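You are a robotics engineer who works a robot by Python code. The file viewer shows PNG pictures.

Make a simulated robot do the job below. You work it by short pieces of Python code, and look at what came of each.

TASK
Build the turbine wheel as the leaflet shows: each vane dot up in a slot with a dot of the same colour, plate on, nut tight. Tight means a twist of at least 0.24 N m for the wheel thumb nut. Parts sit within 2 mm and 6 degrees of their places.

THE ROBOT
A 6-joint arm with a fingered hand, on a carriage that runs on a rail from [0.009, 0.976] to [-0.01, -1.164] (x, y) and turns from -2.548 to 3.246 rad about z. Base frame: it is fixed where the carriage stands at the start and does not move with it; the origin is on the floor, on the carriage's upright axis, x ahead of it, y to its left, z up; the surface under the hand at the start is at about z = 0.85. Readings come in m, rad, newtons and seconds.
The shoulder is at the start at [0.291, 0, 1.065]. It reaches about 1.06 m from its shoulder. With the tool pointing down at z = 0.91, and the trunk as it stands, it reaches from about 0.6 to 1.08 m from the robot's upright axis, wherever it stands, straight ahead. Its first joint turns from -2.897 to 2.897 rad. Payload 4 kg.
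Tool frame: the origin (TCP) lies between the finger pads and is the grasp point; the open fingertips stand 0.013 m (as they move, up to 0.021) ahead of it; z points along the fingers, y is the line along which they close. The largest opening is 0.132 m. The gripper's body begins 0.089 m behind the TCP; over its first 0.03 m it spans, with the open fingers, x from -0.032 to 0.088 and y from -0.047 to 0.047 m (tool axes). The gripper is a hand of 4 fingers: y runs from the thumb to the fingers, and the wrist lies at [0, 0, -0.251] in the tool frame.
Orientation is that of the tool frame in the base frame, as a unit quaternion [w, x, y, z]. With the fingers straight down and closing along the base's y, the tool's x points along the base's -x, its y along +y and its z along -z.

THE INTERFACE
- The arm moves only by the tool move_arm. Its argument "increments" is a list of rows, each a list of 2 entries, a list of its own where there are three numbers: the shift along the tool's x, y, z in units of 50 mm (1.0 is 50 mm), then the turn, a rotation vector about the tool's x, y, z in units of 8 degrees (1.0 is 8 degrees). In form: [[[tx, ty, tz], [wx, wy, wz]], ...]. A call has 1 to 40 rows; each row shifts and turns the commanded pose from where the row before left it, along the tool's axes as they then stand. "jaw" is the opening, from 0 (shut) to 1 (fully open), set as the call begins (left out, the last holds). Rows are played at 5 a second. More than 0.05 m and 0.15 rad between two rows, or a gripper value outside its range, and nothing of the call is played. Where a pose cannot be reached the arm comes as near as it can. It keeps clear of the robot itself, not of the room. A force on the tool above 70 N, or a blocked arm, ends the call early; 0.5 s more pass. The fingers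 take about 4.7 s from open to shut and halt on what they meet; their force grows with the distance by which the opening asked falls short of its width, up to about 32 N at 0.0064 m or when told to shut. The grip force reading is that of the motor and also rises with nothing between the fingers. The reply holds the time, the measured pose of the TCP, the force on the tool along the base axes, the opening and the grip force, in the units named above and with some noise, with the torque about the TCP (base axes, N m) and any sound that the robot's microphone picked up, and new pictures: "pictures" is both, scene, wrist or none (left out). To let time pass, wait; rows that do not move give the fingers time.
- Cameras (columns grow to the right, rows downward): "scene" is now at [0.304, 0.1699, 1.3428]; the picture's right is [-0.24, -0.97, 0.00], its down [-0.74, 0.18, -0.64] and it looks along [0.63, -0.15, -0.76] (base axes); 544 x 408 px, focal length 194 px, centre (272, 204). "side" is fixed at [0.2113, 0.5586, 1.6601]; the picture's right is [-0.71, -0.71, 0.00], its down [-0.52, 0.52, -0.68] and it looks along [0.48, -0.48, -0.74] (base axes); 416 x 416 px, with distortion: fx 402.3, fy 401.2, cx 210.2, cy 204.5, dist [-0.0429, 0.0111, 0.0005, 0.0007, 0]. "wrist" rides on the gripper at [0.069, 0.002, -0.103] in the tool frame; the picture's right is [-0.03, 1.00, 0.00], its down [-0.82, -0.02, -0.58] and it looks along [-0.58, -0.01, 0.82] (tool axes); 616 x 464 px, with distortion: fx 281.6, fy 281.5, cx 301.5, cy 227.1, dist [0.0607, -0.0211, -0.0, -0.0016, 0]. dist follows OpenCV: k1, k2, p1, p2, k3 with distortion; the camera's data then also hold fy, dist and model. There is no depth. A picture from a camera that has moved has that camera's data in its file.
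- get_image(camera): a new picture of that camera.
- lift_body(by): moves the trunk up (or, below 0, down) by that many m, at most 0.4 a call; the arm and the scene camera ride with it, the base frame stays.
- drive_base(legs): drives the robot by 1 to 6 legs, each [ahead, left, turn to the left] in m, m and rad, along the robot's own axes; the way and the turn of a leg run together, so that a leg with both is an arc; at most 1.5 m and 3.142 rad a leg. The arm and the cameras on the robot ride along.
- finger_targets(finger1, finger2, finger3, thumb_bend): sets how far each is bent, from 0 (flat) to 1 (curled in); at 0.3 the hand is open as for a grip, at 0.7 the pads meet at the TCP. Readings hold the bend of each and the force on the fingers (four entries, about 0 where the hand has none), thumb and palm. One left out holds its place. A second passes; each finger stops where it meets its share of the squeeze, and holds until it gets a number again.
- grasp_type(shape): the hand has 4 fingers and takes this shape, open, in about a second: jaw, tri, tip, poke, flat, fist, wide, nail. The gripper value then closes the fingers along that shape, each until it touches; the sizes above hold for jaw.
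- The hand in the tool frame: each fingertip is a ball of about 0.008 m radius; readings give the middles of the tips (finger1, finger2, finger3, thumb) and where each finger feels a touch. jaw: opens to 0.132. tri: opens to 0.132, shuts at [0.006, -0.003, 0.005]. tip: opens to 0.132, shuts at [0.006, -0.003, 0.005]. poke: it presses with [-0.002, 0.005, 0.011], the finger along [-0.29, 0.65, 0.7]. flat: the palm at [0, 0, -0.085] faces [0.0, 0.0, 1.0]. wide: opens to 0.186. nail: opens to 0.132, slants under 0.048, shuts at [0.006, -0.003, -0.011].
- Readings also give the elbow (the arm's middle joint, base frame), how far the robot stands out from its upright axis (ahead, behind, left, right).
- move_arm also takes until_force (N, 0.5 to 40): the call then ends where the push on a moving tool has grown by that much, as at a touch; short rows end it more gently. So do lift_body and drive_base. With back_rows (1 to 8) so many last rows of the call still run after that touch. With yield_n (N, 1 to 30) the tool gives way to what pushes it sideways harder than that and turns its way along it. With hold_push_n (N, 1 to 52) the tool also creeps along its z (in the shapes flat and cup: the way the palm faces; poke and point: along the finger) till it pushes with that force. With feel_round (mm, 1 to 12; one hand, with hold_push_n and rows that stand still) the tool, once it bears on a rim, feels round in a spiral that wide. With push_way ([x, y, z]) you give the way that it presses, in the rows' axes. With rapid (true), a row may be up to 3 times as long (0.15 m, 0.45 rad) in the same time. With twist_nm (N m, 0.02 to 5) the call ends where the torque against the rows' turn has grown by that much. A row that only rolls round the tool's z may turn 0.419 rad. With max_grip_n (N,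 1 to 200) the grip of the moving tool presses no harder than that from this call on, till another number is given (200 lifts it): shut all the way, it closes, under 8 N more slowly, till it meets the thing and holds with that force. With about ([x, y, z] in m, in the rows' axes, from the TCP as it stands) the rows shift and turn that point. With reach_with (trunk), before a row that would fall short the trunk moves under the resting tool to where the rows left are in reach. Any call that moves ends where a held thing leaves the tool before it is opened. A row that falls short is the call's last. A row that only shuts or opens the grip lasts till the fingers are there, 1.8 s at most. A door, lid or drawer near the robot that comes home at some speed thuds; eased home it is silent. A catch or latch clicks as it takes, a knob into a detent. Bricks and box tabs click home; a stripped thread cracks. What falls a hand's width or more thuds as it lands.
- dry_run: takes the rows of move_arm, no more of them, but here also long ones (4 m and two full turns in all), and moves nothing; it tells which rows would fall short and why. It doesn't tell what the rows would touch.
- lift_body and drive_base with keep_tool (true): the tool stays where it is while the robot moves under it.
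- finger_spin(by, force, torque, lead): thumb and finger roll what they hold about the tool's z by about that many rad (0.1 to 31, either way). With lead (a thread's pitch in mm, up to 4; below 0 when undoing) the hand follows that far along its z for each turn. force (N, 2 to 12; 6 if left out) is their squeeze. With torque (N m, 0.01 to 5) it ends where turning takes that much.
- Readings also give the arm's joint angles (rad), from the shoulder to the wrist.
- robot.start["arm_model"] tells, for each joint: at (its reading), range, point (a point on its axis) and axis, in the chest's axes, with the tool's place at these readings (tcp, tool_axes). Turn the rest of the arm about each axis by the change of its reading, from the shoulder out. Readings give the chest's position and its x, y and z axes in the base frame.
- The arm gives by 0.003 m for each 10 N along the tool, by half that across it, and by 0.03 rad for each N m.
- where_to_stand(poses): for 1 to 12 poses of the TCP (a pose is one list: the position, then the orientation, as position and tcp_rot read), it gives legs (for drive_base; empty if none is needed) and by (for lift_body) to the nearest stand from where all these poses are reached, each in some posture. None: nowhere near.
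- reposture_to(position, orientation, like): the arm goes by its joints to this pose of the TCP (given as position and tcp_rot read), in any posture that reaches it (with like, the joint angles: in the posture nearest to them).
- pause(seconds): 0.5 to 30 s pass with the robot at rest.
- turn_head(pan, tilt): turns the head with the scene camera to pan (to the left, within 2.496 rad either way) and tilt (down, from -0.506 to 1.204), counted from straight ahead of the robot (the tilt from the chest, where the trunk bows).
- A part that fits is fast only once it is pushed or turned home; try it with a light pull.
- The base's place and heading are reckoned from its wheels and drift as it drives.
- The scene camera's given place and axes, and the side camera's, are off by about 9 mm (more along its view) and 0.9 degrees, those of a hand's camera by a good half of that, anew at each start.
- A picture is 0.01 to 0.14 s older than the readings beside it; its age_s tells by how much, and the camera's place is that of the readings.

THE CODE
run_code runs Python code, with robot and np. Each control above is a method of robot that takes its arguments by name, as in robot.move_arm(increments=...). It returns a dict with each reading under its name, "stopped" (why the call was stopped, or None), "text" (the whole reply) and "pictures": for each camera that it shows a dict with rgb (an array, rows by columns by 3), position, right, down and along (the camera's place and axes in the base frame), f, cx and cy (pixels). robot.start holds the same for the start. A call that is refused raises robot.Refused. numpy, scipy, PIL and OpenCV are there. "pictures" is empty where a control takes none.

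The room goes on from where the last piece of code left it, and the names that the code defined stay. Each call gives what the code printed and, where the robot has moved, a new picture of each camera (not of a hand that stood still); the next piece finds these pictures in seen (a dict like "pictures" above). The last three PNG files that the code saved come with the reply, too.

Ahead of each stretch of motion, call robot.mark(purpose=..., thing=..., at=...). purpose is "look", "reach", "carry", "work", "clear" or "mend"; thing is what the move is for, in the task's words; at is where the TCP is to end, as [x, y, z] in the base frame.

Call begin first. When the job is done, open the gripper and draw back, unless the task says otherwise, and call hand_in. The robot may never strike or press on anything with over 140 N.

Request:
begin()

```text
The code runs in /workdir/runs/start0.
clock: 0.0
position: [0.6511, -0.3692, 1.1806]
tcp_rot: [0.0, -0.001, 1.0, 0.001]
contact_force: [0.3, 0.3, 1.1]
ft_torque: [0.0, 0.01, -0.01]
opening: 0.1319
grip_force: 0.1
shape: jaw
bend: [0.3, 0.3, 0.3, 0.3]
finger forces: [0.0, 0.0, 0.0, 0.0, 0.0, 0.0]
fingertips: [[0.0177, 0.0739, 0.0053], [-0.018, 0.074, 0.0053], [-0.0176, -0.0747, 0.0048], [0.0184, -0.0738, 0.0044]]
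joint angles: [0.798, 0.239, 0.0, 1.532, 0.0, 1.37, -2.368]
elbow: [0.3851, -0.1012, 1.4683]
trunk travel left (down, up): [-0.381, 0.248]
robot x, y, heading: [-0.0012, -0.0001, -0.0]
stands out: [0.706, 0.3, 1.207, 1.395]
chest position: [0.2915, 0.0008, 1.0662]
chest axes: [[1.0, 0.0, 0.0], [0.0, 1.0, 0.0], [0.0, 0.0, 1.0]]
head pan, tilt: [-0.237, 0.869]
at 0 s; pictures: scene, wrist, side
```

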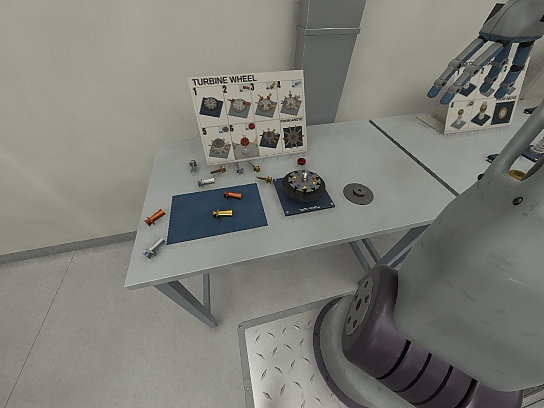

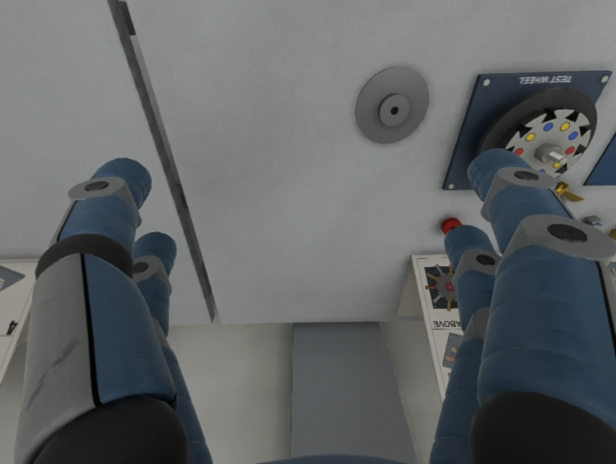

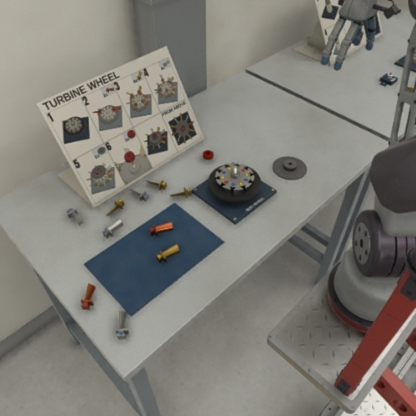

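```python
from PIL import Image
import cv2, os
print(robot.start.keys())
print(robot.start['arm_model'])
P=robot.start['pictures']
for k,v in P.items():
    print(k,{a:b for a,b in v.items() if a!='rgb'})
def crop(img,box,s,name):
    x0,y0,x1,y1=box
    im=Image.fromarray(np.asarray(img).astype(np.uint8)[y0:y1,x0:x1]).resize((int((x1-x0)*s),int((y1-y0)*s)),Image.BICUBIC)
    im.save(name)
crop(P['scene']['rgb'],(180,60,320,175),7,'a.png')
crop(P['side']['rgb'],(30,40,220,215),5,'b.png')
crop(P['side']['rgb'],(50,130,320,350),4,'c.png')
print(os.getcwd())
```

```text
dict_keys(['stopped', 'text', 'clock', 'position', 'tcp_rot', 'contact_force', 'ft_torque', 'opening', 'grip_force', 'shape', 'bend', 'finger forces', 'fingertips', 'joint angles', 'elbow', 'trunk travel left (down, up)', 'robot x, y, heading', 'stands out', 'chest position', 'chest axes', 'head pan, tilt', 'pictures', 'arm_model'])
{'at': [0.79692, 0.23946, 0.0, 1.53275, 0.00017, 1.36939, -2.36789], 'range': [[-2.86234, 2.86234], [-1.46608, 2.05949], [0.0, 0.0], [0.03491, 2.56563], [-2.86234, 2.86234], [-2.00713, 2.00713], [-3.00197, 3.00197]], 'point': [[0.0, 0.0, -0.1625], [0.0, 0.0, 0.0], [0.0211, -0.0216, 0.1236], [0.0974, -0.0997, 0.4024], [0.1854, -0.1898, 0.4176], [0.3605, -0.369, 0.3665], [0.3605, -0.3689, 0.2965]], 'axis': [[0.0, 0.0, -1.0], [0.7152, 0.6989, 0.0], [0.0, 0.0, 0.0], [0.7152, 0.6989, 0.0], [0.6848, -0.7008, -0.1999], [0.7152, 0.6989, 0.0001], [0.0001, 0.0, -1.0]], 'slides': [False, False, False, False, False, False, False], 'tcp': [0.3606, -0.3689, 0.1151], 'tool_axes': [[-1.0, -0.0001, -0.0001], [-0.0001, 1.0, 0.0], [0.0001, 0.0, -1.0]]}
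scene {'position': array([0.304 , 0.1699, 1.3428]), 'right': array([-0.2355, -0.9719,  0.    ]), 'down': array([-0.7428,  0.18  , -0.6449]), 'along': array([ 0.6268, -0.1519, -0.7643]), 'f': 194.1, 'cx': 272.0, 'cy': 204.0, 'age_s': 0.03}
wrist {'position': array([ 0.5818, -0.3671,  1.2835]), 'right': array([ 2.610e-02,  9.997e-01, -5.000e-04]), 'down': array([ 0.8166, -0.0211,  0.5768]), 'along': array([ 0.5765, -0.0154, -0.817 ]), 'f': 281.6, 'cx': 301.5, 'cy': 227.1, 'fy': 281.5, 'dist': array([ 0.0607, -0.0211, -0.    , -0.0016,  0.    ]), 'model': 'radial', 'age_s': 0.041}
side {'position': array([0.2113, 0.5586, 1.6601]), 'right': array([-0.7061, -0.7081,  0.    ]), 'down': array([-0.5208,  0.5192, -0.6776]), 'along': array([ 0.4799, -0.4784, -0.7354]), 'f': 402.3, 'cx': 210.2, 'cy': 204.5, 'fy': 401.2, 'dist': array([-0.0429,  0.0111,  0.0005,  0.0007,  0.    ]), 'model': 'radial', 'age_s': 0.086}
/workdir/runs/start0
at 0 s; pictures: a.png, b.png, c.png
```

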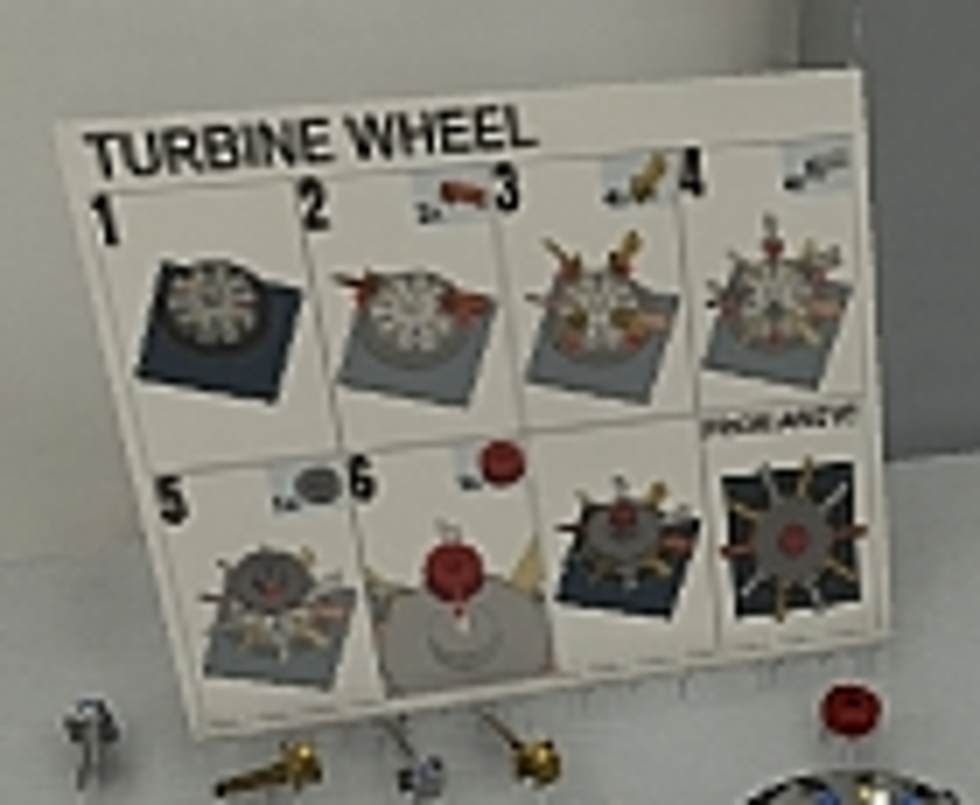

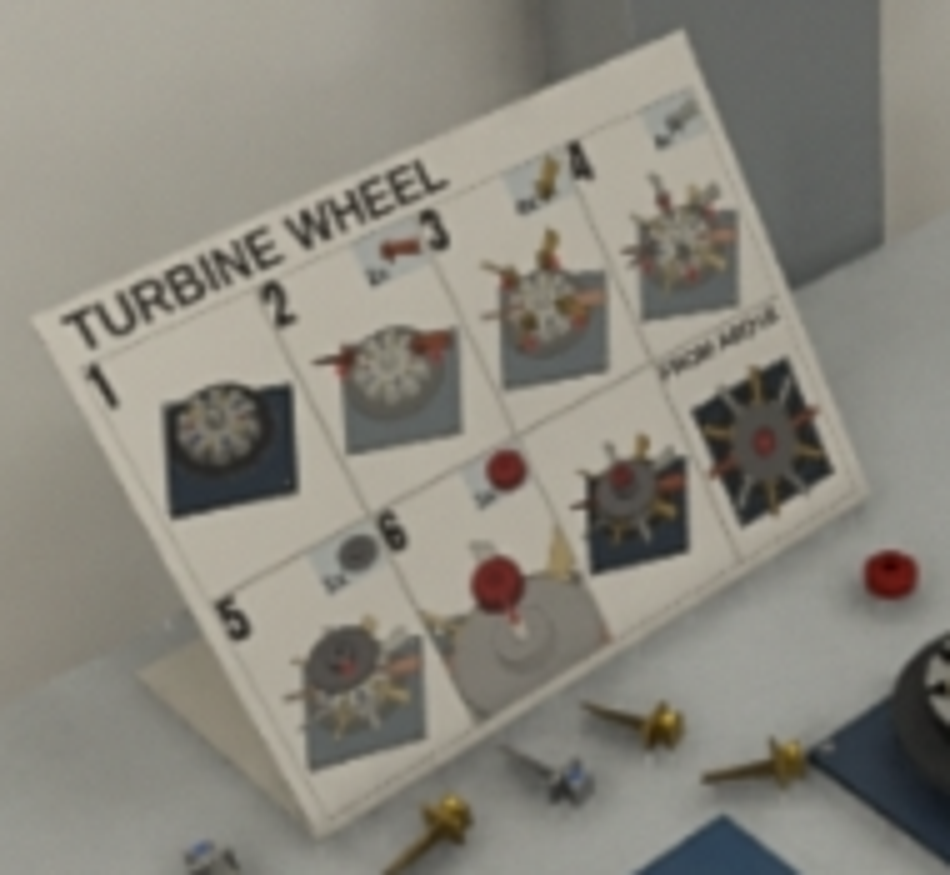

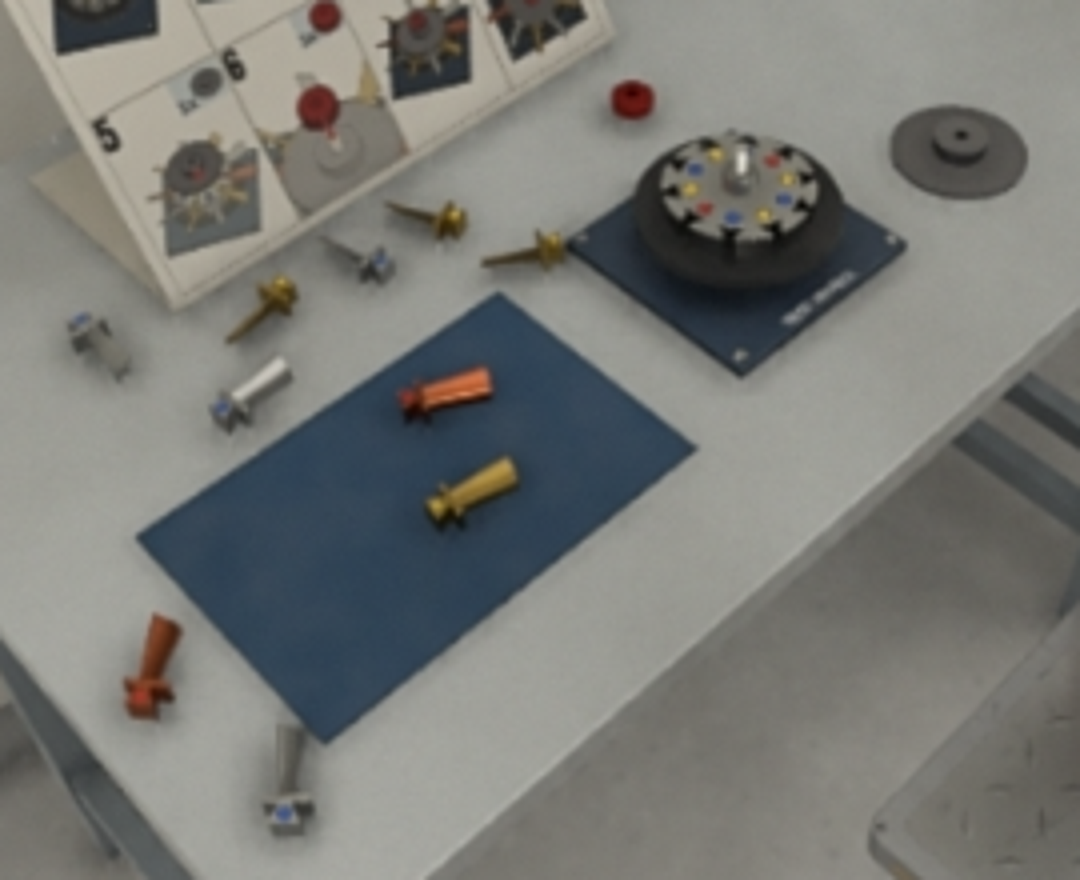

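```python
from scipy.spatial.transform import Rotation as Rot
def K(c): return np.array([[c['f'],0,c['cx']],[0,c.get('fy',c['f']),c['cy']],[0,0,1.]])
def D(c): return np.array(c.get('dist',np.zeros(5)),float)
def RC(c):
    M=np.array([c['right'],c['down'],c['along']],float).T
    u,s,vt=np.linalg.svd(M); return u@vt
def ray(c,uv):
    p=cv2.undistortPoints(np.array(uv,float).reshape(-1,1,2),K(c),D(c)).reshape(-1,2)
    d=np.c_[p,np.ones(len(p))]@RC(c).T
    return d/np.linalg.norm(d,axis=1)[:,None]
def bp(c,uv,z):
    d=ray(c,uv); o=np.array(c['position'])
    r=o+d*((z-o[2])/d[:,2])[:,None]
    return r[0] if np.ndim(uv)==1 else r
def proj(c,X):
    X=np.array(X,float); one=X.ndim==1
    Xc=(X.reshape(-1,3)-c['position'])@RC(c)
    p,_=cv2.projectPoints(Xc,np.zeros(3),np.zeros(3),K(c),D(c))
    p=p.reshape(-1,2); return p[0] if one else p
def tri(obs):
    A=np.zeros((3,3));b=np.zeros(3)
    for c,uv in obs:
        d=ray(c,uv)[0];M=np.eye(3)-np.outer(d,d);A+=M;b+=M@c['position']
    X=np.linalg.solve(A,b)
    return X,[np.round(proj(c,X)-uv,1) for c,uv in obs]
def shot(cam,n=6):
    ims=[]
    for i in range(n):
        r=robot.get_image(camera=cam); c=r['pictures'][cam]; ims.append(c['rgb'].astype(float))
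    c=dict(c); c['rgb']=np.mean(ims,0); return c
np.set_printoptions(precision=4,suppress=True,linewidth=150)
S0={k:shot(k,8) for k in ['scene','side','wrist']}
r=robot.get_image(camera='wrist'); print(r.keys(), r['text'])
crop(S0['wrist']['rgb'],(340,50,616,260),4,'a.png')
crop(S0['scene']['rgb'],(135,145,385,265),5,'b.png')
crop(S0['side']['rgb'],(170,135,320,235),8,'c.png')
```

```text
dict_keys(['stopped', 'text', 'taken', 'pictures']) taken
at 0 s; pictures: a.png, b.png, c.png
```

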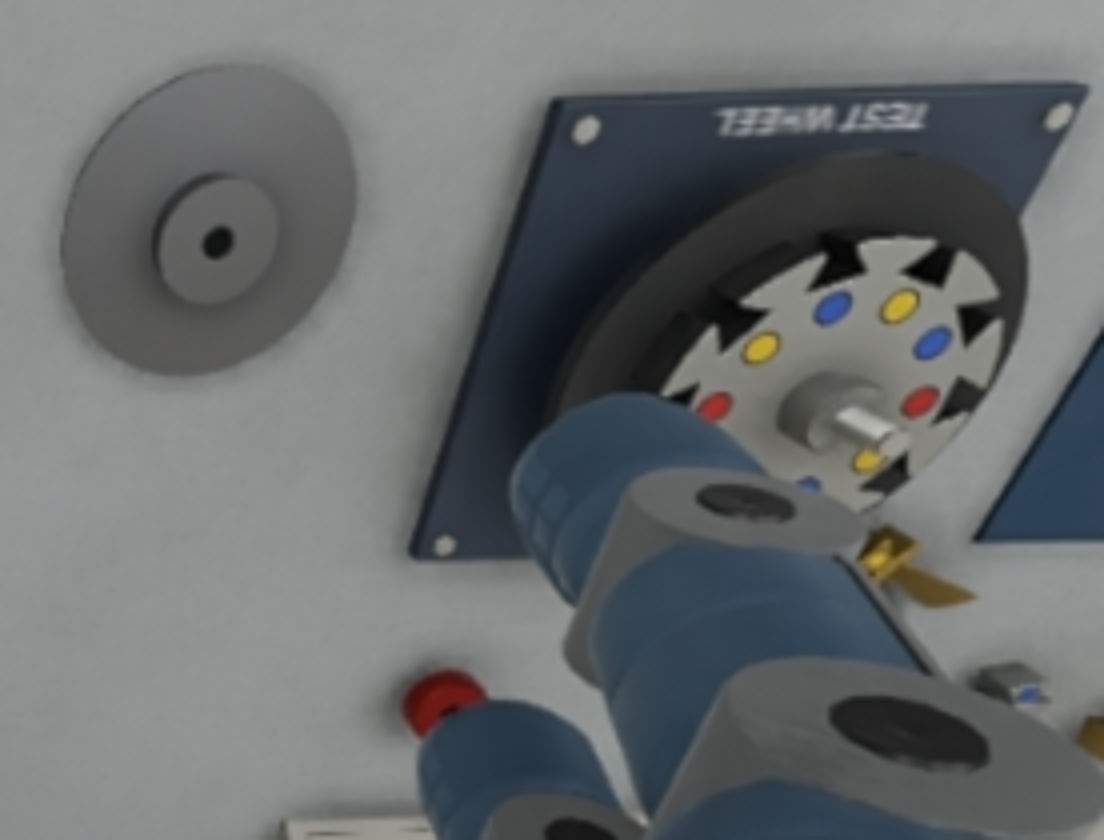

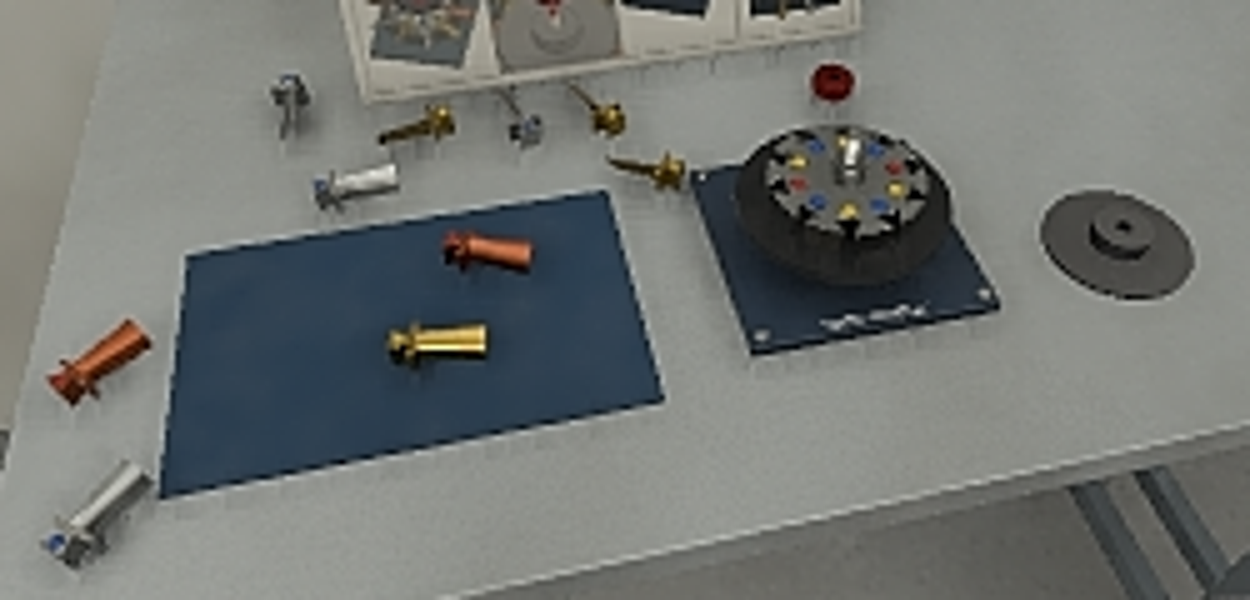

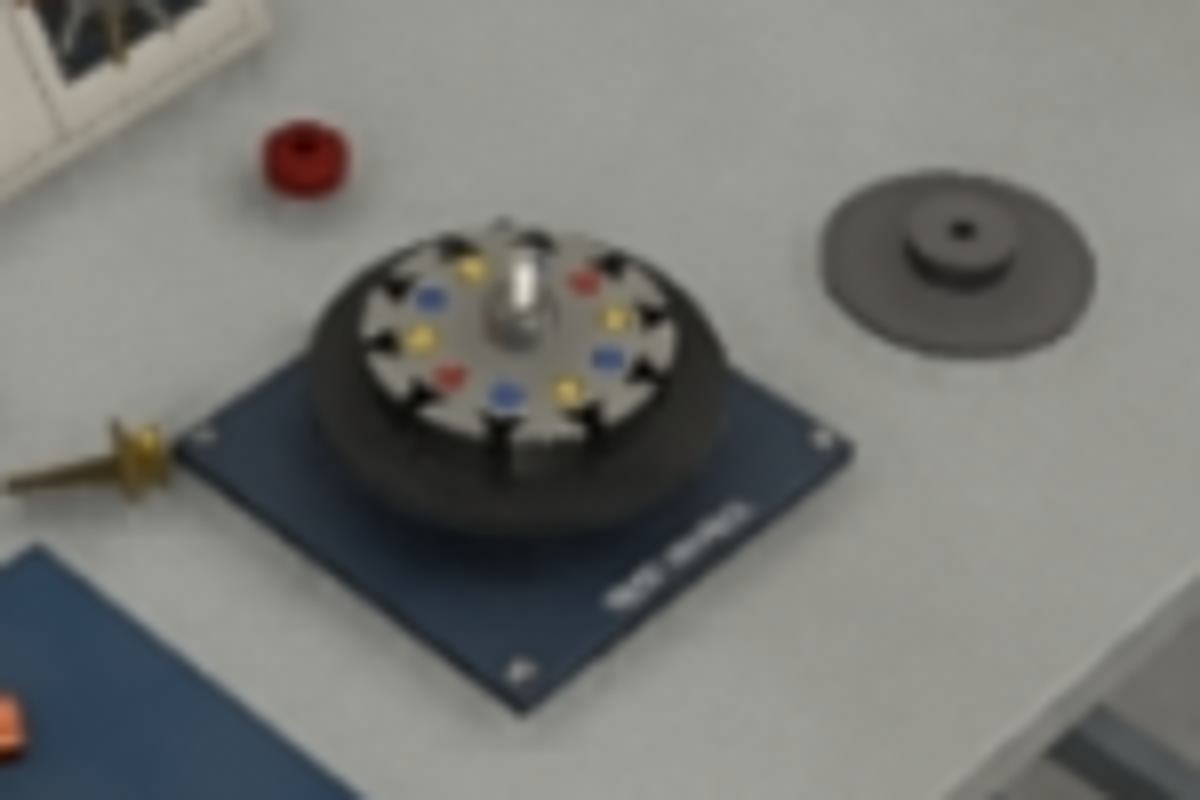

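```python
def uc(box0,s): return lambda u,v:(box0[0]+(u+.5)/s-.5,box0[1]+(v+.5)/s-.5)
w=uc((340,50),4); sc=uc((135,145),5); sd=uc((170,135),8); sd2=uc((50,130),4)
W,SC,SD=S0['wrist'],S0['scene'],S0['side']
pts={'plate hole':[(W,w(218,242)),(SC,sc(1123,227)),(SD,sd(962,231))],
'screw near right':[(W,w(586,130)),(SC,sc(985,294)),(SD,sd(823,438))],
'screw near left':[(W,w(1059,116)),(SC,sc(762,336)),(SD,sd(521,670))],
'screw far left':[(SC,sc(702,177)),(SD,sd(203,436))],
'red R':[(W,w(715,407)),(SC,sc(893,168)),(SD,sd(585,282))],
'red L':[(W,w(920,402)),(SC,sc(798,184)),(SD,sd(450,377))],
'yel near':[(W,w(900,306)),(SC,sc(849,211)),(SD,sd(567,391))],
'stud top':[(W,w(893,440)),(SC,sc(852,144)),(SD,sd(524,252))],
'mat far right':[(W,w(975,540)),(SC,sc(607,190)),(SD,sd(38,543))],
'mat near right':[(SC,sc(664,401)),(SD,sd2(697,447))],
'mat near left':[(SC,sc(160,497)),(SD,sd2(326,743))],
'mat far left':[(SC,sc(187,256)),(SD,sd2(136,538))],
'nut':[(SC,sc(833,76)),(SD,sd(305,146))],
'leaflet bl':[(SC,sc(365,102)),(SD,sd2(176,308))],
'leaflet br':[(SC,sc(861,30)),(SD,sd2(614,38))],
'leaflet tl':[(SC,uc((180,60),7)(55,120)),(SD,uc((30,40),5)(31,316))],
'leaflet tr':[(SC,uc((180,60),7)(862,68)),(SD,uc((30,40),5)(683,30))],
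'R1 dot':[(SC,sc(452,243)),(SD,sd2(410,398))],
'R1 tip':[(SC,sc(532,255)),(SD,sd2(491,382))],
'R2 dot':[(SC,sc(60,381)),(SD,sd2(141,698))],
'R2 tip':[(SC,sc(142,333)),(SD,sd2(168,620))],
'Y1 dot':[(SC,sc(397,341)),(SD,sd2(437,505))],
'Y1 tip':[(SC,sc(487,341)),(SD,sd2(514,470))],
'B1 dot':[(SC,sc(55,544)),(SD,sd2(285,813))],
'B1 tip':[(SC,sc(140,473)),(SD,sd2(291,727))],
'B2 dot':[(SC,sc(320,187)),(SD,sd2(222,409))],
'B2 tip':[(SC,sc(397,177)),(SD,sd2(286,366))],
'B3 dot':[(SC,sc(287,80)),(SD,sd2(79,321))],
'B4 dot':[(SC,sc(528,127)),(SD,sd2(379,261))],
'Y2 dot':[(SC,sc(443,114)),(SD,sd2(285,285))],
'Y3 dot':[(SC,sc(613,116)),(SD,sd2(455,214))],
'Y4 dot':[(SC,sc(676,167)),(SD,sd2(553,241))],
}
for k,o in pts.items():
    X,e=tri(o); print(k,X,e)
```

```text
plate hole [ 0.6833 -0.2383  0.8642] [array([1.4, 1.3]), array([2.5, 0.4]), array([-1.8,  0.7])]
screw near right [ 0.6536 -0.1219  0.8594] [array([1.6, 0.9]), array([2.1, 0.5]), array([-1.7,  0.6])]
screw near left [0.6552 0.0306 0.8588] [array([2.1, 0.7]), array([1.7, 0.5]), array([-1.4,  0.5])]
screw far left [0.7892 0.0412 0.8799] [array([ 0.1, -0.4]), array([0. , 0.5])]
red R [ 0.7306 -0.079   0.9108] [array([2. , 1.1]), array([2. , 0.4]), array([-1.6,  0.7])]
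red L [ 0.7312 -0.0131  0.9104] [array([2.1, 0.9]), array([1.8, 0.5]), array([-1.5,  0.6])]
yel near [ 0.6993 -0.036   0.9108] [array([2. , 0.9]), array([1.7, 0.6]), array([-1.5,  0.4])]
stud top [ 0.7299 -0.0459  0.9426] [array([2. , 0.7]), array([ 2.1, -0.5]), array([-1.5,  1.6])]
mat far right [0.8175 0.0992 0.8487] [array([2.5, 1.4]), array([1.7, 0.8]), array([-1.4,  0.5])]
mat near right [0.6159 0.1082 0.871 ] [array([-0. ,  0.3]), array([-0.1, -0.3])]
mat near left [0.6229 0.3904 0.8637] [array([-0.1,  0.7]), array([-0.4, -0.8])]
mat far left [0.8059 0.3904 0.8667] [array([-0.1,  0.4]), array([-0.1, -0.5])]
nut [ 0.8626 -0.08    0.8919] [array([ 0.3, -0.6]), array([-0.1,  0.8])]
leaflet bl [0.9416 0.2701 0.8692] [array([ 0., -0.]), array([0. , 0.1])]
leaflet br [ 0.9348 -0.1311  0.8752] [array([ 0.2, -0.4]), array([-0.1,  0.5])]
leaflet tl [1.0976 0.2698 1.1205] [array([ 0. , -0.1]), array([-0. ,  0.2])]
leaflet tr [ 1.0975 -0.142   1.1187] [array([ 0.8, -1.1]), array([-0.6,  1.4])]
R1 dot [0.7589 0.2159 0.8861] [array([ 0. , -0.1]), array([0. , 0.1])]
R1 tip [0.7389 0.1678 0.8807] [array([-0.1,  0.5]), array([-0.1, -0.7])]
R2 dot [0.7073 0.4487 0.8776] [array([-0.1,  0.6]), array([-0.3, -0.7])]
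R2 tip [0.7413 0.4097 0.871 ] [array([-0. ,  0.2]), array([-0.1, -0.2])]
Y1 dot [0.6871 0.2549 0.8837] [array([-0. ,  0.2]), array([-0.1, -0.2])]
Y1 tip [0.6776 0.2032 0.8791] [array([-0. ,  0.4]), array([-0.1, -0.4])]
B1 dot [0.5978 0.433  0.879 ] [array([-0.1,  0.5]), array([-0.3, -0.6])]
B1 tip [0.6388 0.3999 0.8699] [array([-0. ,  0.2]), array([-0.1, -0.2])]
B2 dot [0.8409 0.3011 0.8784] [array([-0. ,  0.1]), array([-0. , -0.1])]
B2 tip [0.8452 0.2497 0.8732] [array([-0.,  0.]), array([-0., -0.])]
B3 dot [0.9679 0.3256 0.8798] [array([-0. ,  0.1]), array([-0. , -0.1])]
B4 dot [0.8703 0.1524 0.8799] [array([ 0. , -0.2]), array([0. , 0.2])]
Y2 dot [0.8951 0.2118 0.8829] [array([ 0., -0.]), array([0., 0.])]
Y3 dot [0.8645 0.0896 0.8837] [array([ 0.1, -0.4]), array([0. , 0.6])]
Y4 dot [0.7998 0.0576 0.8822] [array([ 0. , -0.1]), array([0. , 0.1])]
at 0 s; pictures: none, as the robot has not moved
```

```python
from scipy.spatial.transform import Slerp
import pickle
ps=[robot.get_image(camera='wrist')['pictures']['wrist'] for i in range(6)]
for p in ps: print(p['position'],p['right'],p['along'])
def q2R(q): return Rot.from_quat([q[1],q[2],q[3],q[0]]).as_matrix()
def R2q(R):
    q=Rot.from_matrix(R).as_quat(); return [q[3],q[0],q[1],q[2]]
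def Rdown(yaw):
    a=np.radians(yaw); x=np.array([np.cos(a),np.sin(a),0]); z=np.array([0,0,-1.]); return np.c_[x,np.cross(z,x),z]
def rows_from(poses,p0,R0):
    rows=[]
    for p,R in poses:
        rows.append([list(map(float,R0.T@(p-p0)/0.05)),list(map(float,np.degrees(Rot.from_matrix(R0.T@R).as_rotvec())/8))]); p0,R0=p,R
    return rows
AM=robot.start['arm_model']
def fk(q,chest=None):
    T=np.eye(4)
    for i in range(7):
        ax=np.array(AM['axis'][i],float)
        if np.linalg.norm(ax)<.5: continue
        ax/=np.linalg.norm(ax); pt=np.array(AM['point'][i]); R=Rot.from_rotvec(ax*(q[i]-AM['at'][i])).as_matrix()
        Ti=np.eye(4);Ti[:3,:3]=R;Ti[:3,3]=pt-R@pt;T=T@Ti
    p=T[:3,:3]@np.array(AM['tcp'])+T[:3,3]; R=T[:3,:3]@np.array(AM['tool_axes']).T
    return p+(0 if chest is None else np.array(chest)),R
print(fk(robot.start['joint angles'],robot.start['chest position']))
print(robot.start['position'],robot.start['tcp_rot'],robot.start['joint angles'])
p0=np.array(robot.start['position']);R0=Rdown(180)
print(robot.dry_run(increments=rows_from([(np.array([0.70,-0.06,1.07]),Rdown(165)),(np.array([0.74,0.12,1.0]),Rdown(120)),(np.array([0.755,0.2,0.94]),Rdown(67)),(np.array([0.755,0.2,0.87]),Rdown(67))],p0,R0))['text'])
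```

```text
[ 0.5818 -0.3671  1.2835] [ 0.0261  0.9997 -0.0005] [ 0.5765 -0.0154 -0.817 ]
[ 0.5818 -0.3671  1.2835] [ 0.0261  0.9997 -0.0005] [ 0.5765 -0.0154 -0.817 ]
[ 0.5818 -0.3671  1.2835] [ 0.0261  0.9997 -0.0005] [ 0.5765 -0.0154 -0.817 ]
[ 0.5818 -0.3671  1.2835] [ 0.0261  0.9997 -0.0005] [ 0.5765 -0.0154 -0.817 ]
[ 0.5818 -0.3671  1.2835] [ 0.0261  0.9997 -0.0005] [ 0.5765 -0.0154 -0.817 ]
[ 0.5818 -0.3671  1.2835] [ 0.0261  0.9997 -0.0005] [ 0.5765 -0.0154 -0.817 ]
(array([ 0.6517, -0.3685,  1.1818]), array([[-1.    ,  0.0008,  0.0004],
       [ 0.0008,  1.    , -0.0005],
       [-0.0004, -0.0005, -1.    ]]))
[0.6511, -0.3692, 1.1806] [0.0, -0.001, 1.0, 0.001] [0.798, 0.239, 0.0, 1.532, 0.0, 1.37, -2.368]
every row is in reach
fingertips at the last pose, as now bent (base frame): [[0.831, 0.188, 0.865], [0.816, 0.155, 0.865], [0.68, 0.213, 0.865], [0.694, 0.246, 0.865]]
at 0 s; pictures: scene, wrist, side
```

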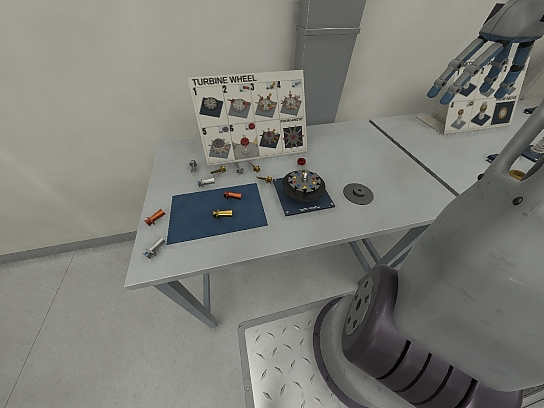

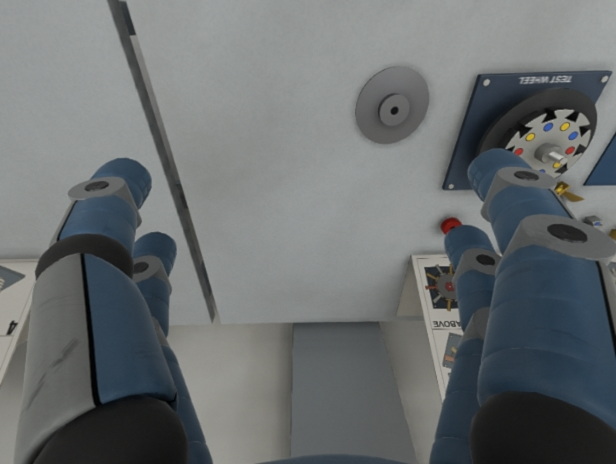

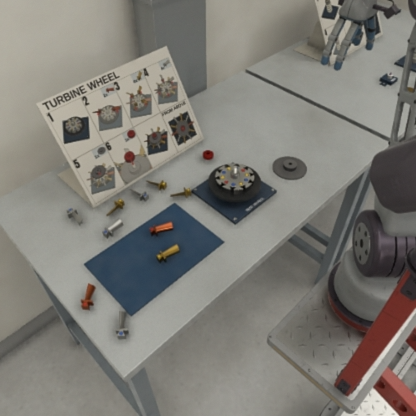

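```python
CMD={'p':np.array([0.6511,-0.369,1.1808]),'R':Rdown(180)}
LOG=[]; SH={'w0':S0['wrist']}
def brief(r):
    R=q2R(r['tcp_rot']); e=np.degrees(Rot.from_matrix(R@CMD['R'].T).as_rotvec())
    print('t',r['clock'],'pos',r['position'],'err mm',np.round(1e3*(np.array(r['position'])-CMD['p']),1),'rot err',np.round(e,2),'F',r['contact_force'],'T',r['ft_torque'],'open',r['opening'],'grip',r['grip_force'],'ff',r['finger forces'],'q',r['joint angles'],'STOP:',r['stopped'])
    base=set(robot.start.keys())
    ex={k:v for k,v in r.items() if k not in base}
    if ex: print('   extra',ex)
def plan(wps,v=0.035,w=0.13,wz=0.30,ease=True,smooth=0.0,nmin=1):
    # wps: list of (p,R); returns densely sampled, time-parametrised poses
    P=[CMD['p']]+[np.array(a,float) for a,_ in wps]; Rs=[CMD['R']]+[b for _,b in wps]
    cost=[]
    for i in range(len(wps)):
        rv=Rot.from_matrix(Rs[i].T@Rs[i+1]).as_rotvec()
        cost.append(max(np.linalg.norm(P[i+1]-P[i])/v,np.linalg.norm(rv)/w,1e-3))
    s=np.r_[0,np.cumsum(cost)]; tot=s[-1]
    if ease and tot>1.5:
        n=int(np.ceil(tot))+2; wt=np.ones(n); wt[0]=wt[-1]=0.35; 
        if n>3: wt[1]=wt[-2]=0.7
    else:
        n=max(nmin,int(np.ceil(tot))); wt=np.ones(n)
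    t=np.cumsum(wt)/wt.sum()*tot; t[-1]=tot
    sl=Slerp(s,Rot.from_matrix(np.array(Rs))); P=np.array(P)
    out=[]
    for ti in t:
        h=min(smooth,ti,tot-ti)
        tt=np.linspace(ti-h,ti+h,9)
        p=np.array([np.interp(tt,s,P[:,k]).mean() for k in range(3)])
        out.append((p,sl([min(ti,tot)]).as_matrix()[0]))
    return out
def play(poses,**kw):
    rows=rows_from(poses,CMD['p'],CMD['R'])
    r=robot.move_arm(increments=rows,**kw)
    CMD['p'],CMD['R']=poses[-1][0].copy(),poses[-1][1].copy()
    brief(r); LOG.append({k:v for k,v in r.items() if k!='pictures'}); return r
def go(wps,v=0.035,w=0.13,smooth=0.7,ease=True,nmin=1,**kw): return play(plan(wps,v=v,w=w,smooth=smooth,ease=ease,nmin=nmin),**kw)
robot.mark(purpose='reach',thing='first red-dot vane',at=[0.755,0.2,0.87])
r=go([((0.73,-0.09,1.03),Rdown(165))])
SH['w1']=shot('wrist'); print(SH['w1']['position'],SH['w1']['right'],SH['w1']['along'])
crop(SH['w1']['rgb'],(0,0,616,464),2,'a.png')
```

```text
t 2.9 pos [0.729, -0.0891, 1.0298] err mm [-1.   0.9 -0.2] rot err [-0.21  0.14 -0.17] F [-0.1, 0.3, 0.5] T [-0.03, -0.01, 0.0] open 0.1319 grip 0.2 ff [0.1, 0.0, 0.0, 0.1, 0.0, 0.0] q [0.199, 0.195, 0.0, 2.016, -0.003, 0.932, -1.504] STOP: None
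   extra {"joints allow a turn about the tool's z of": [4.538, -1.396]}
[ 0.662  -0.0681  1.1325] [ 0.283   0.9591 -0.004 ] [ 0.5505 -0.1659 -0.8183]
at 3 s; pictures: scene, wrist, side, a.png
```

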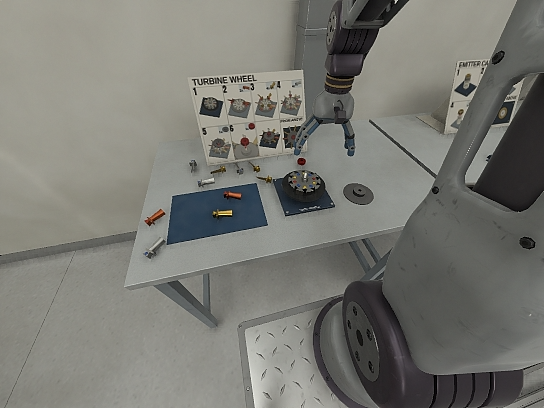

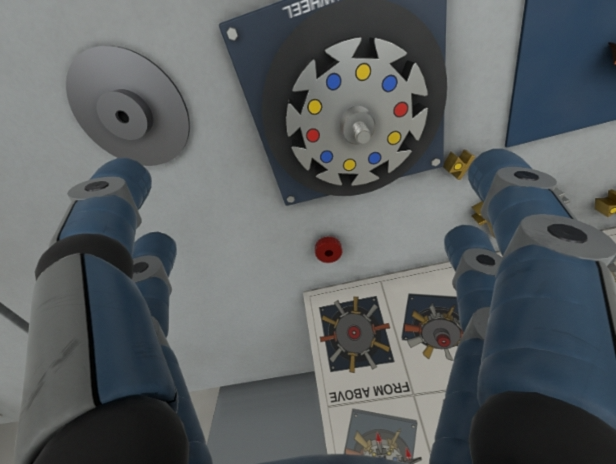

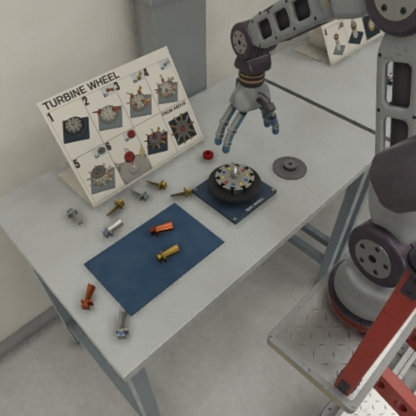

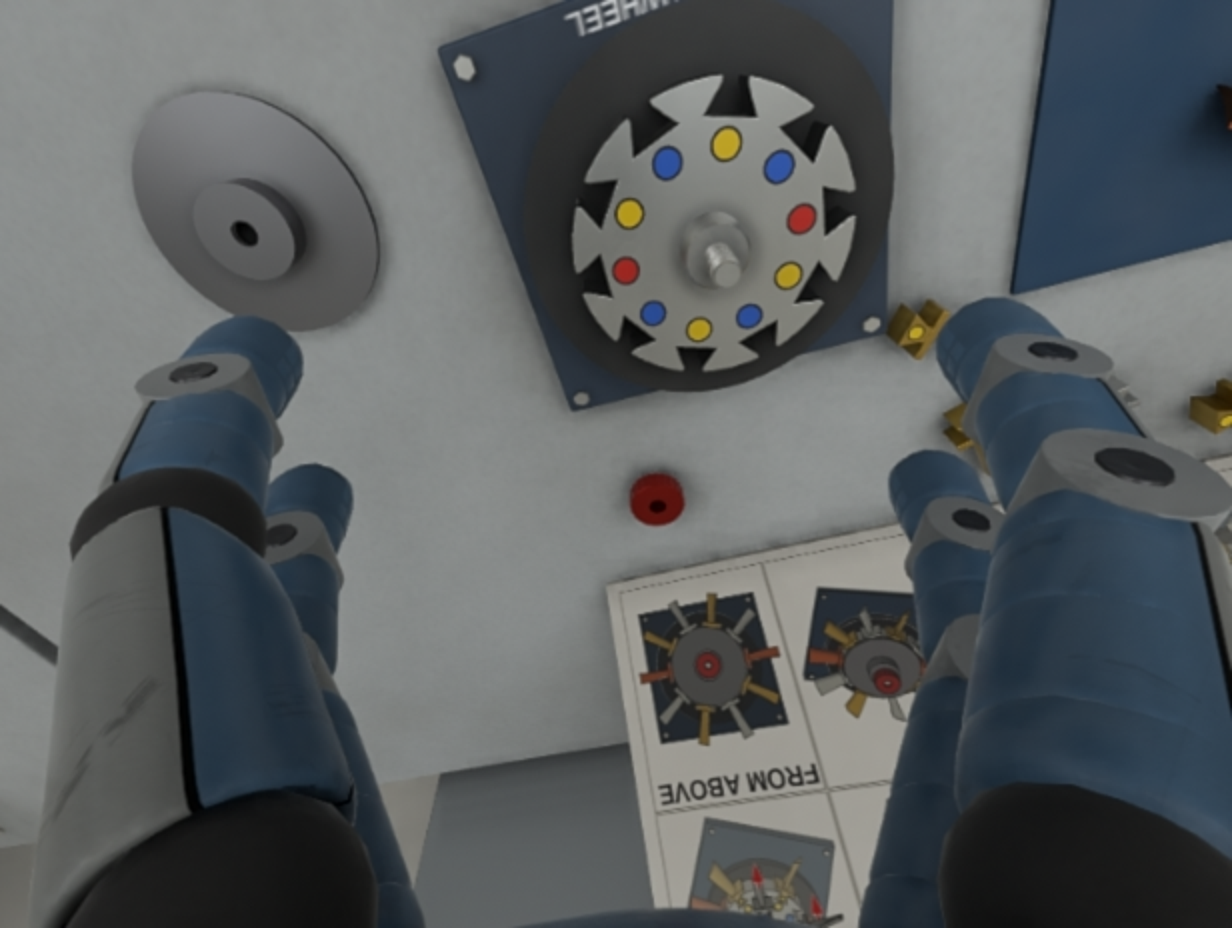

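```python
# nominal camera mount from readings
def mount_from(c,r):
    R=q2R(r['tcp_rot']); return R.T@(c['position']-np.array(r['position'])), R.T@RC(c)
for c,rr in [(SH['w0'],robot.start),(SH['w1'],LOG[-1])]:
    print(*mount_from(c,rr))
TM,RM=mount_from(SH['w1'],LOG[-1])
def camat(p,R):
    c={k:SH['w0'][k] for k in ['f','fy','cx','cy','dist']}; M=R@RM
    c.update(position=np.array(p)+R@TM,right=M[:,0],down=M[:,1],along=M[:,2]); return c
OB={'hub':(0.73,-0.046,0.905),'Y4':(0.81,0.05,0.865),'Y3':(0.875,0.085,0.865),'B4':(0.88,0.15,0.865),'Y2':(0.905,0.21,0.865),'B2':(0.85,0.3,0.865),'R1':(0.77,0.215,0.868),'R1t':(0.75,0.165,0.86),'Y1':(0.697,0.255,0.868),'Y1t':(0.687,0.2,0.86)}
for p,y in [((0.75,0.07,0.99),140),((0.75,0.05,0.99),130),((0.75,0.08,0.99),120),((0.755,0.14,0.97),100),((0.76,0.19,0.94),67)]:
    c=camat(p,Rdown(y)); print(p,y,{k:tuple(np.round(proj(c,v)).astype(int).tolist()) for k,v in OB.items()})
crop(SH['w1']['rgb'],(270,20,490,210),5,'a.png')
```

```text
[ 0.0693  0.0024 -0.1029] [[-0.0281 -0.8166 -0.5765]
 [ 0.9996 -0.0215 -0.0182]
 [ 0.0025 -0.5768  0.8169]]
[ 0.0703  0.0023 -0.1026] [[-0.0222 -0.8172 -0.5759]
 [ 0.9998 -0.0183 -0.0125]
 [-0.0003 -0.576   0.8174]]
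(0.75, 0.07, 0.99) 140 {'hub': (176, 227), 'Y4': (327, 199), 'Y3': (397, 222), 'B4': (466, 185), 'Y2': (551, 162), 'B2': (677, 12), 'R1': (501, 0), 'R1t': (406, 37), 'Y1': (519, -206), 'Y1t': (406, -126)}
(0.75, 0.05, 0.99) 130 {'hub': (207, 228), 'Y4': (354, 178), 'Y3': (433, 191), 'B4': (508, 137), 'Y2': (607, 93), 'B2': (699, -84), 'R1': (521, -84), 'R1t': (417, -17), 'Y1': (474, -239), 'Y1t': (391, -194)}
(0.75, 0.08, 0.99) 120 {'hub': (213, 263), 'Y4': (342, 196), 'Y3': (424, 196), 'B4': (488, 135), 'Y2': (585, 75), 'B2': (656, -128), 'R1': (449, -65), 'R1t': (363, 15), 'Y1': (383, -263), 'Y1t': (304, -133)}
(0.755, 0.14, 0.97) 100 {'hub': (247, 337), 'Y4': (344, 246), 'Y3': (425, 224), 'B4': (467, 154), 'Y2': (553, 68), 'B2': (559, -169), 'R1': (345, 20), 'R1t': (299, 105), 'Y1': (214, -117), 'Y1t': (203, 24)}
(0.76, 0.19, 0.94) 67 {'hub': (371, 393), 'Y4': (419, 276), 'Y3': (500, 220), 'B4': (504, 137), 'Y2': (557, 2), 'B2': (398, -199), 'R1': (298, 117), 'R1t': (302, 192), 'Y1': (152, 103), 'Y1t': (201, 184)}
at 3 s; pictures: a.png
```

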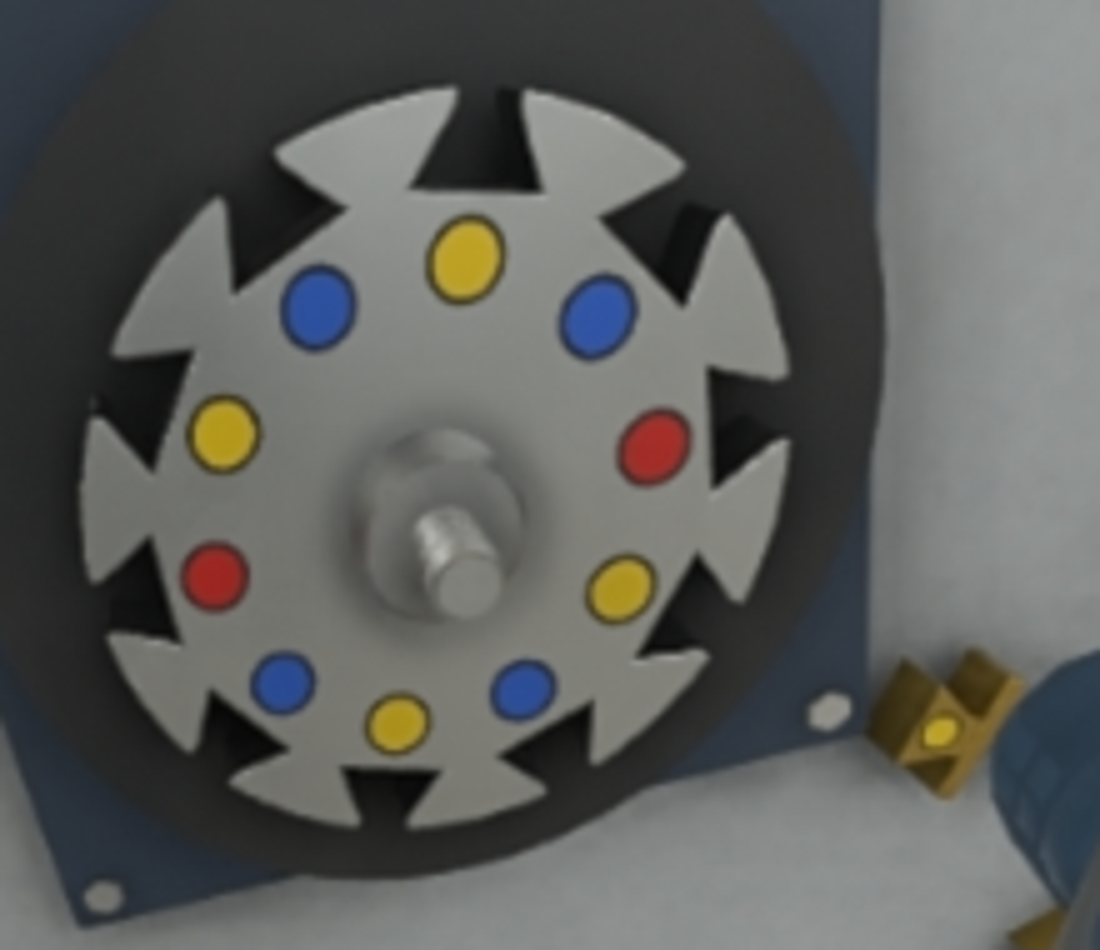

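```python
r=go([((0.75,0.09,0.98),Rdown(112))])
SH['w2']=shot('wrist'); RD={'w0':robot.start,'w1':LOG[0],'w2':LOG[-1]}
crop(SH['w2']['rgb'],(0,0,616,464),2,'a.png')
print(*mount_from(SH['w2'],r))
```

```text
t 5.4 pos [0.7495, 0.0905, 0.9806] err mm [-0.5  0.5  0.6] rot err [-0.03  0.16  0.17] F [0.2, 0.4, -0.8] T [-0.01, -0.02, 0.01] open 0.1319 grip 0.1 ff [0.0, 0.0, 0.1, 0.1, 0.1, 0.1] q [-0.195, 0.304, 0.0, 2.014, -0.002, 0.826, -0.19] STOP: None
   extra {"joints allow a turn about the tool's z of": [3.142, -2.793]}
[ 0.0705  0.0028 -0.1027] [[-0.025  -0.8158 -0.5778]
 [ 0.9997 -0.0204 -0.0146]
 [ 0.0001 -0.578   0.816 ]]
at 5 s; pictures: scene, wrist, side, a.png
```

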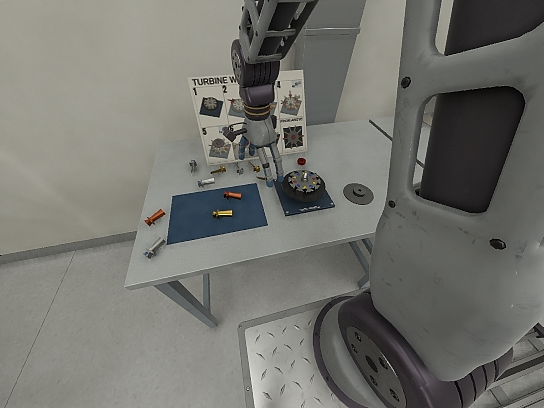

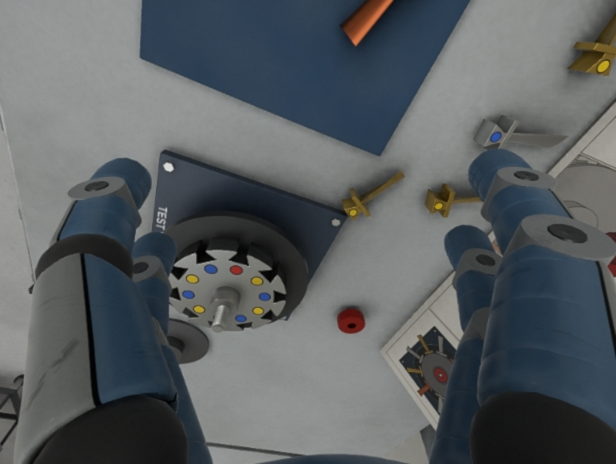

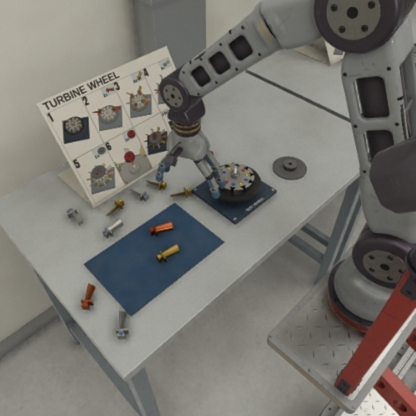

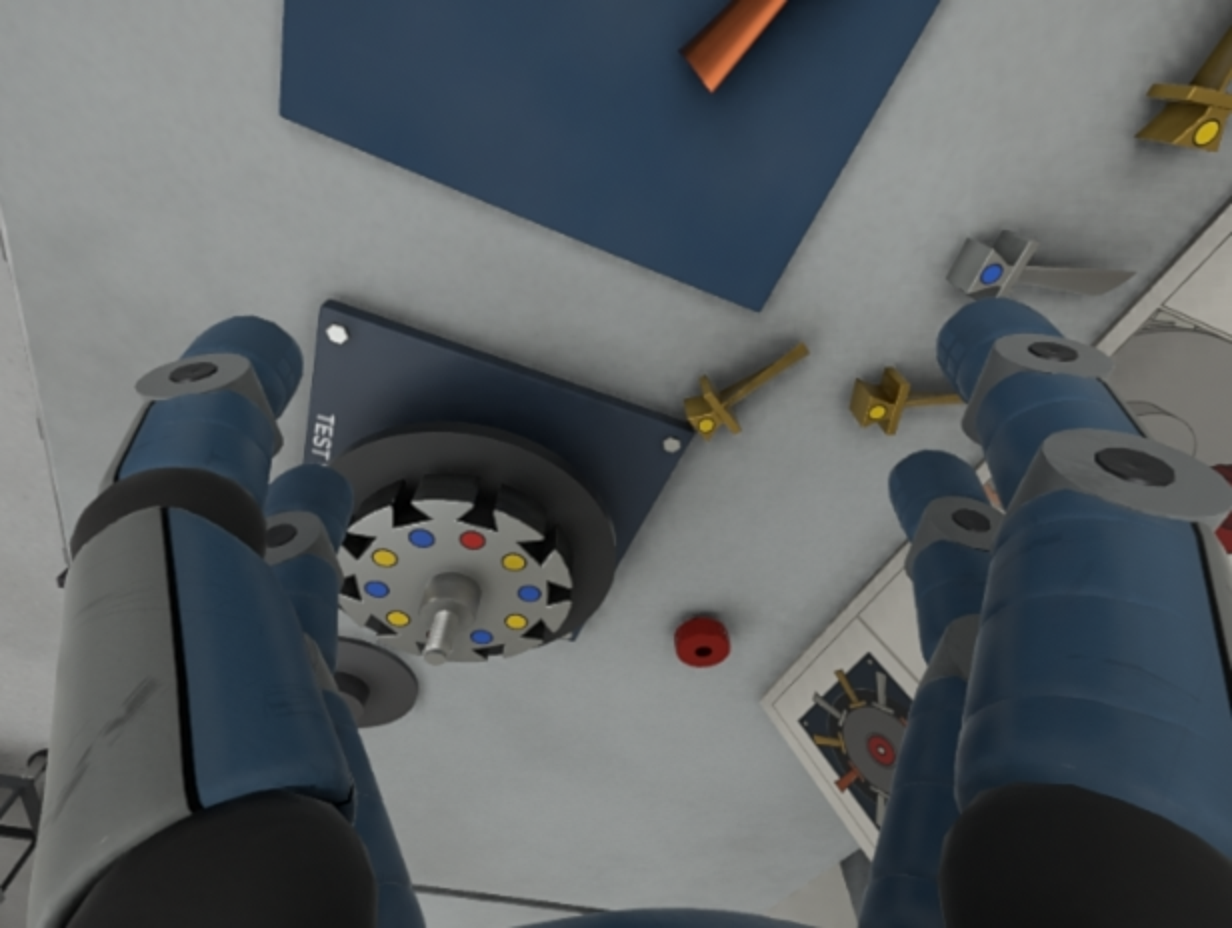

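```python
r=go([((0.762,0.195,0.93),Rdown(68))])
SH['w3']=shot('wrist'); RD['w3']=LOG[-1]
crop(SH['w3']['rgb'],(0,0,616,464),2,'a.png')
crop(SH['w2']['rgb'],(330,0,616,240),4,'b.png')
print(*mount_from(SH['w3'],r))
```

```text
t 7.5 pos [0.7602, 0.1935, 0.9297] err mm [-1.8 -1.5 -0.3] rot err [-0.13  0.19  0.24] F [-0.2, 0.4, -0.3] T [0.0, 0.01, -0.01] open 0.1319 grip 0.1 ff [0.0, 0.0, 0.0, 0.1, 0.0, 0.1] q [-0.391, 0.456, 0.0, 1.932, 0.0, 0.756, 0.773] STOP: None
   extra {"joints allow a turn about the tool's z of": [2.094, -3.665]}
[ 0.0701  0.002  -0.1036] [[-0.0269 -0.818  -0.5745]
 [ 0.9996 -0.0224 -0.0148]
 [-0.0008 -0.5747  0.8184]]
at 7 s; pictures: scene, wrist, side, a.png, b.png
```

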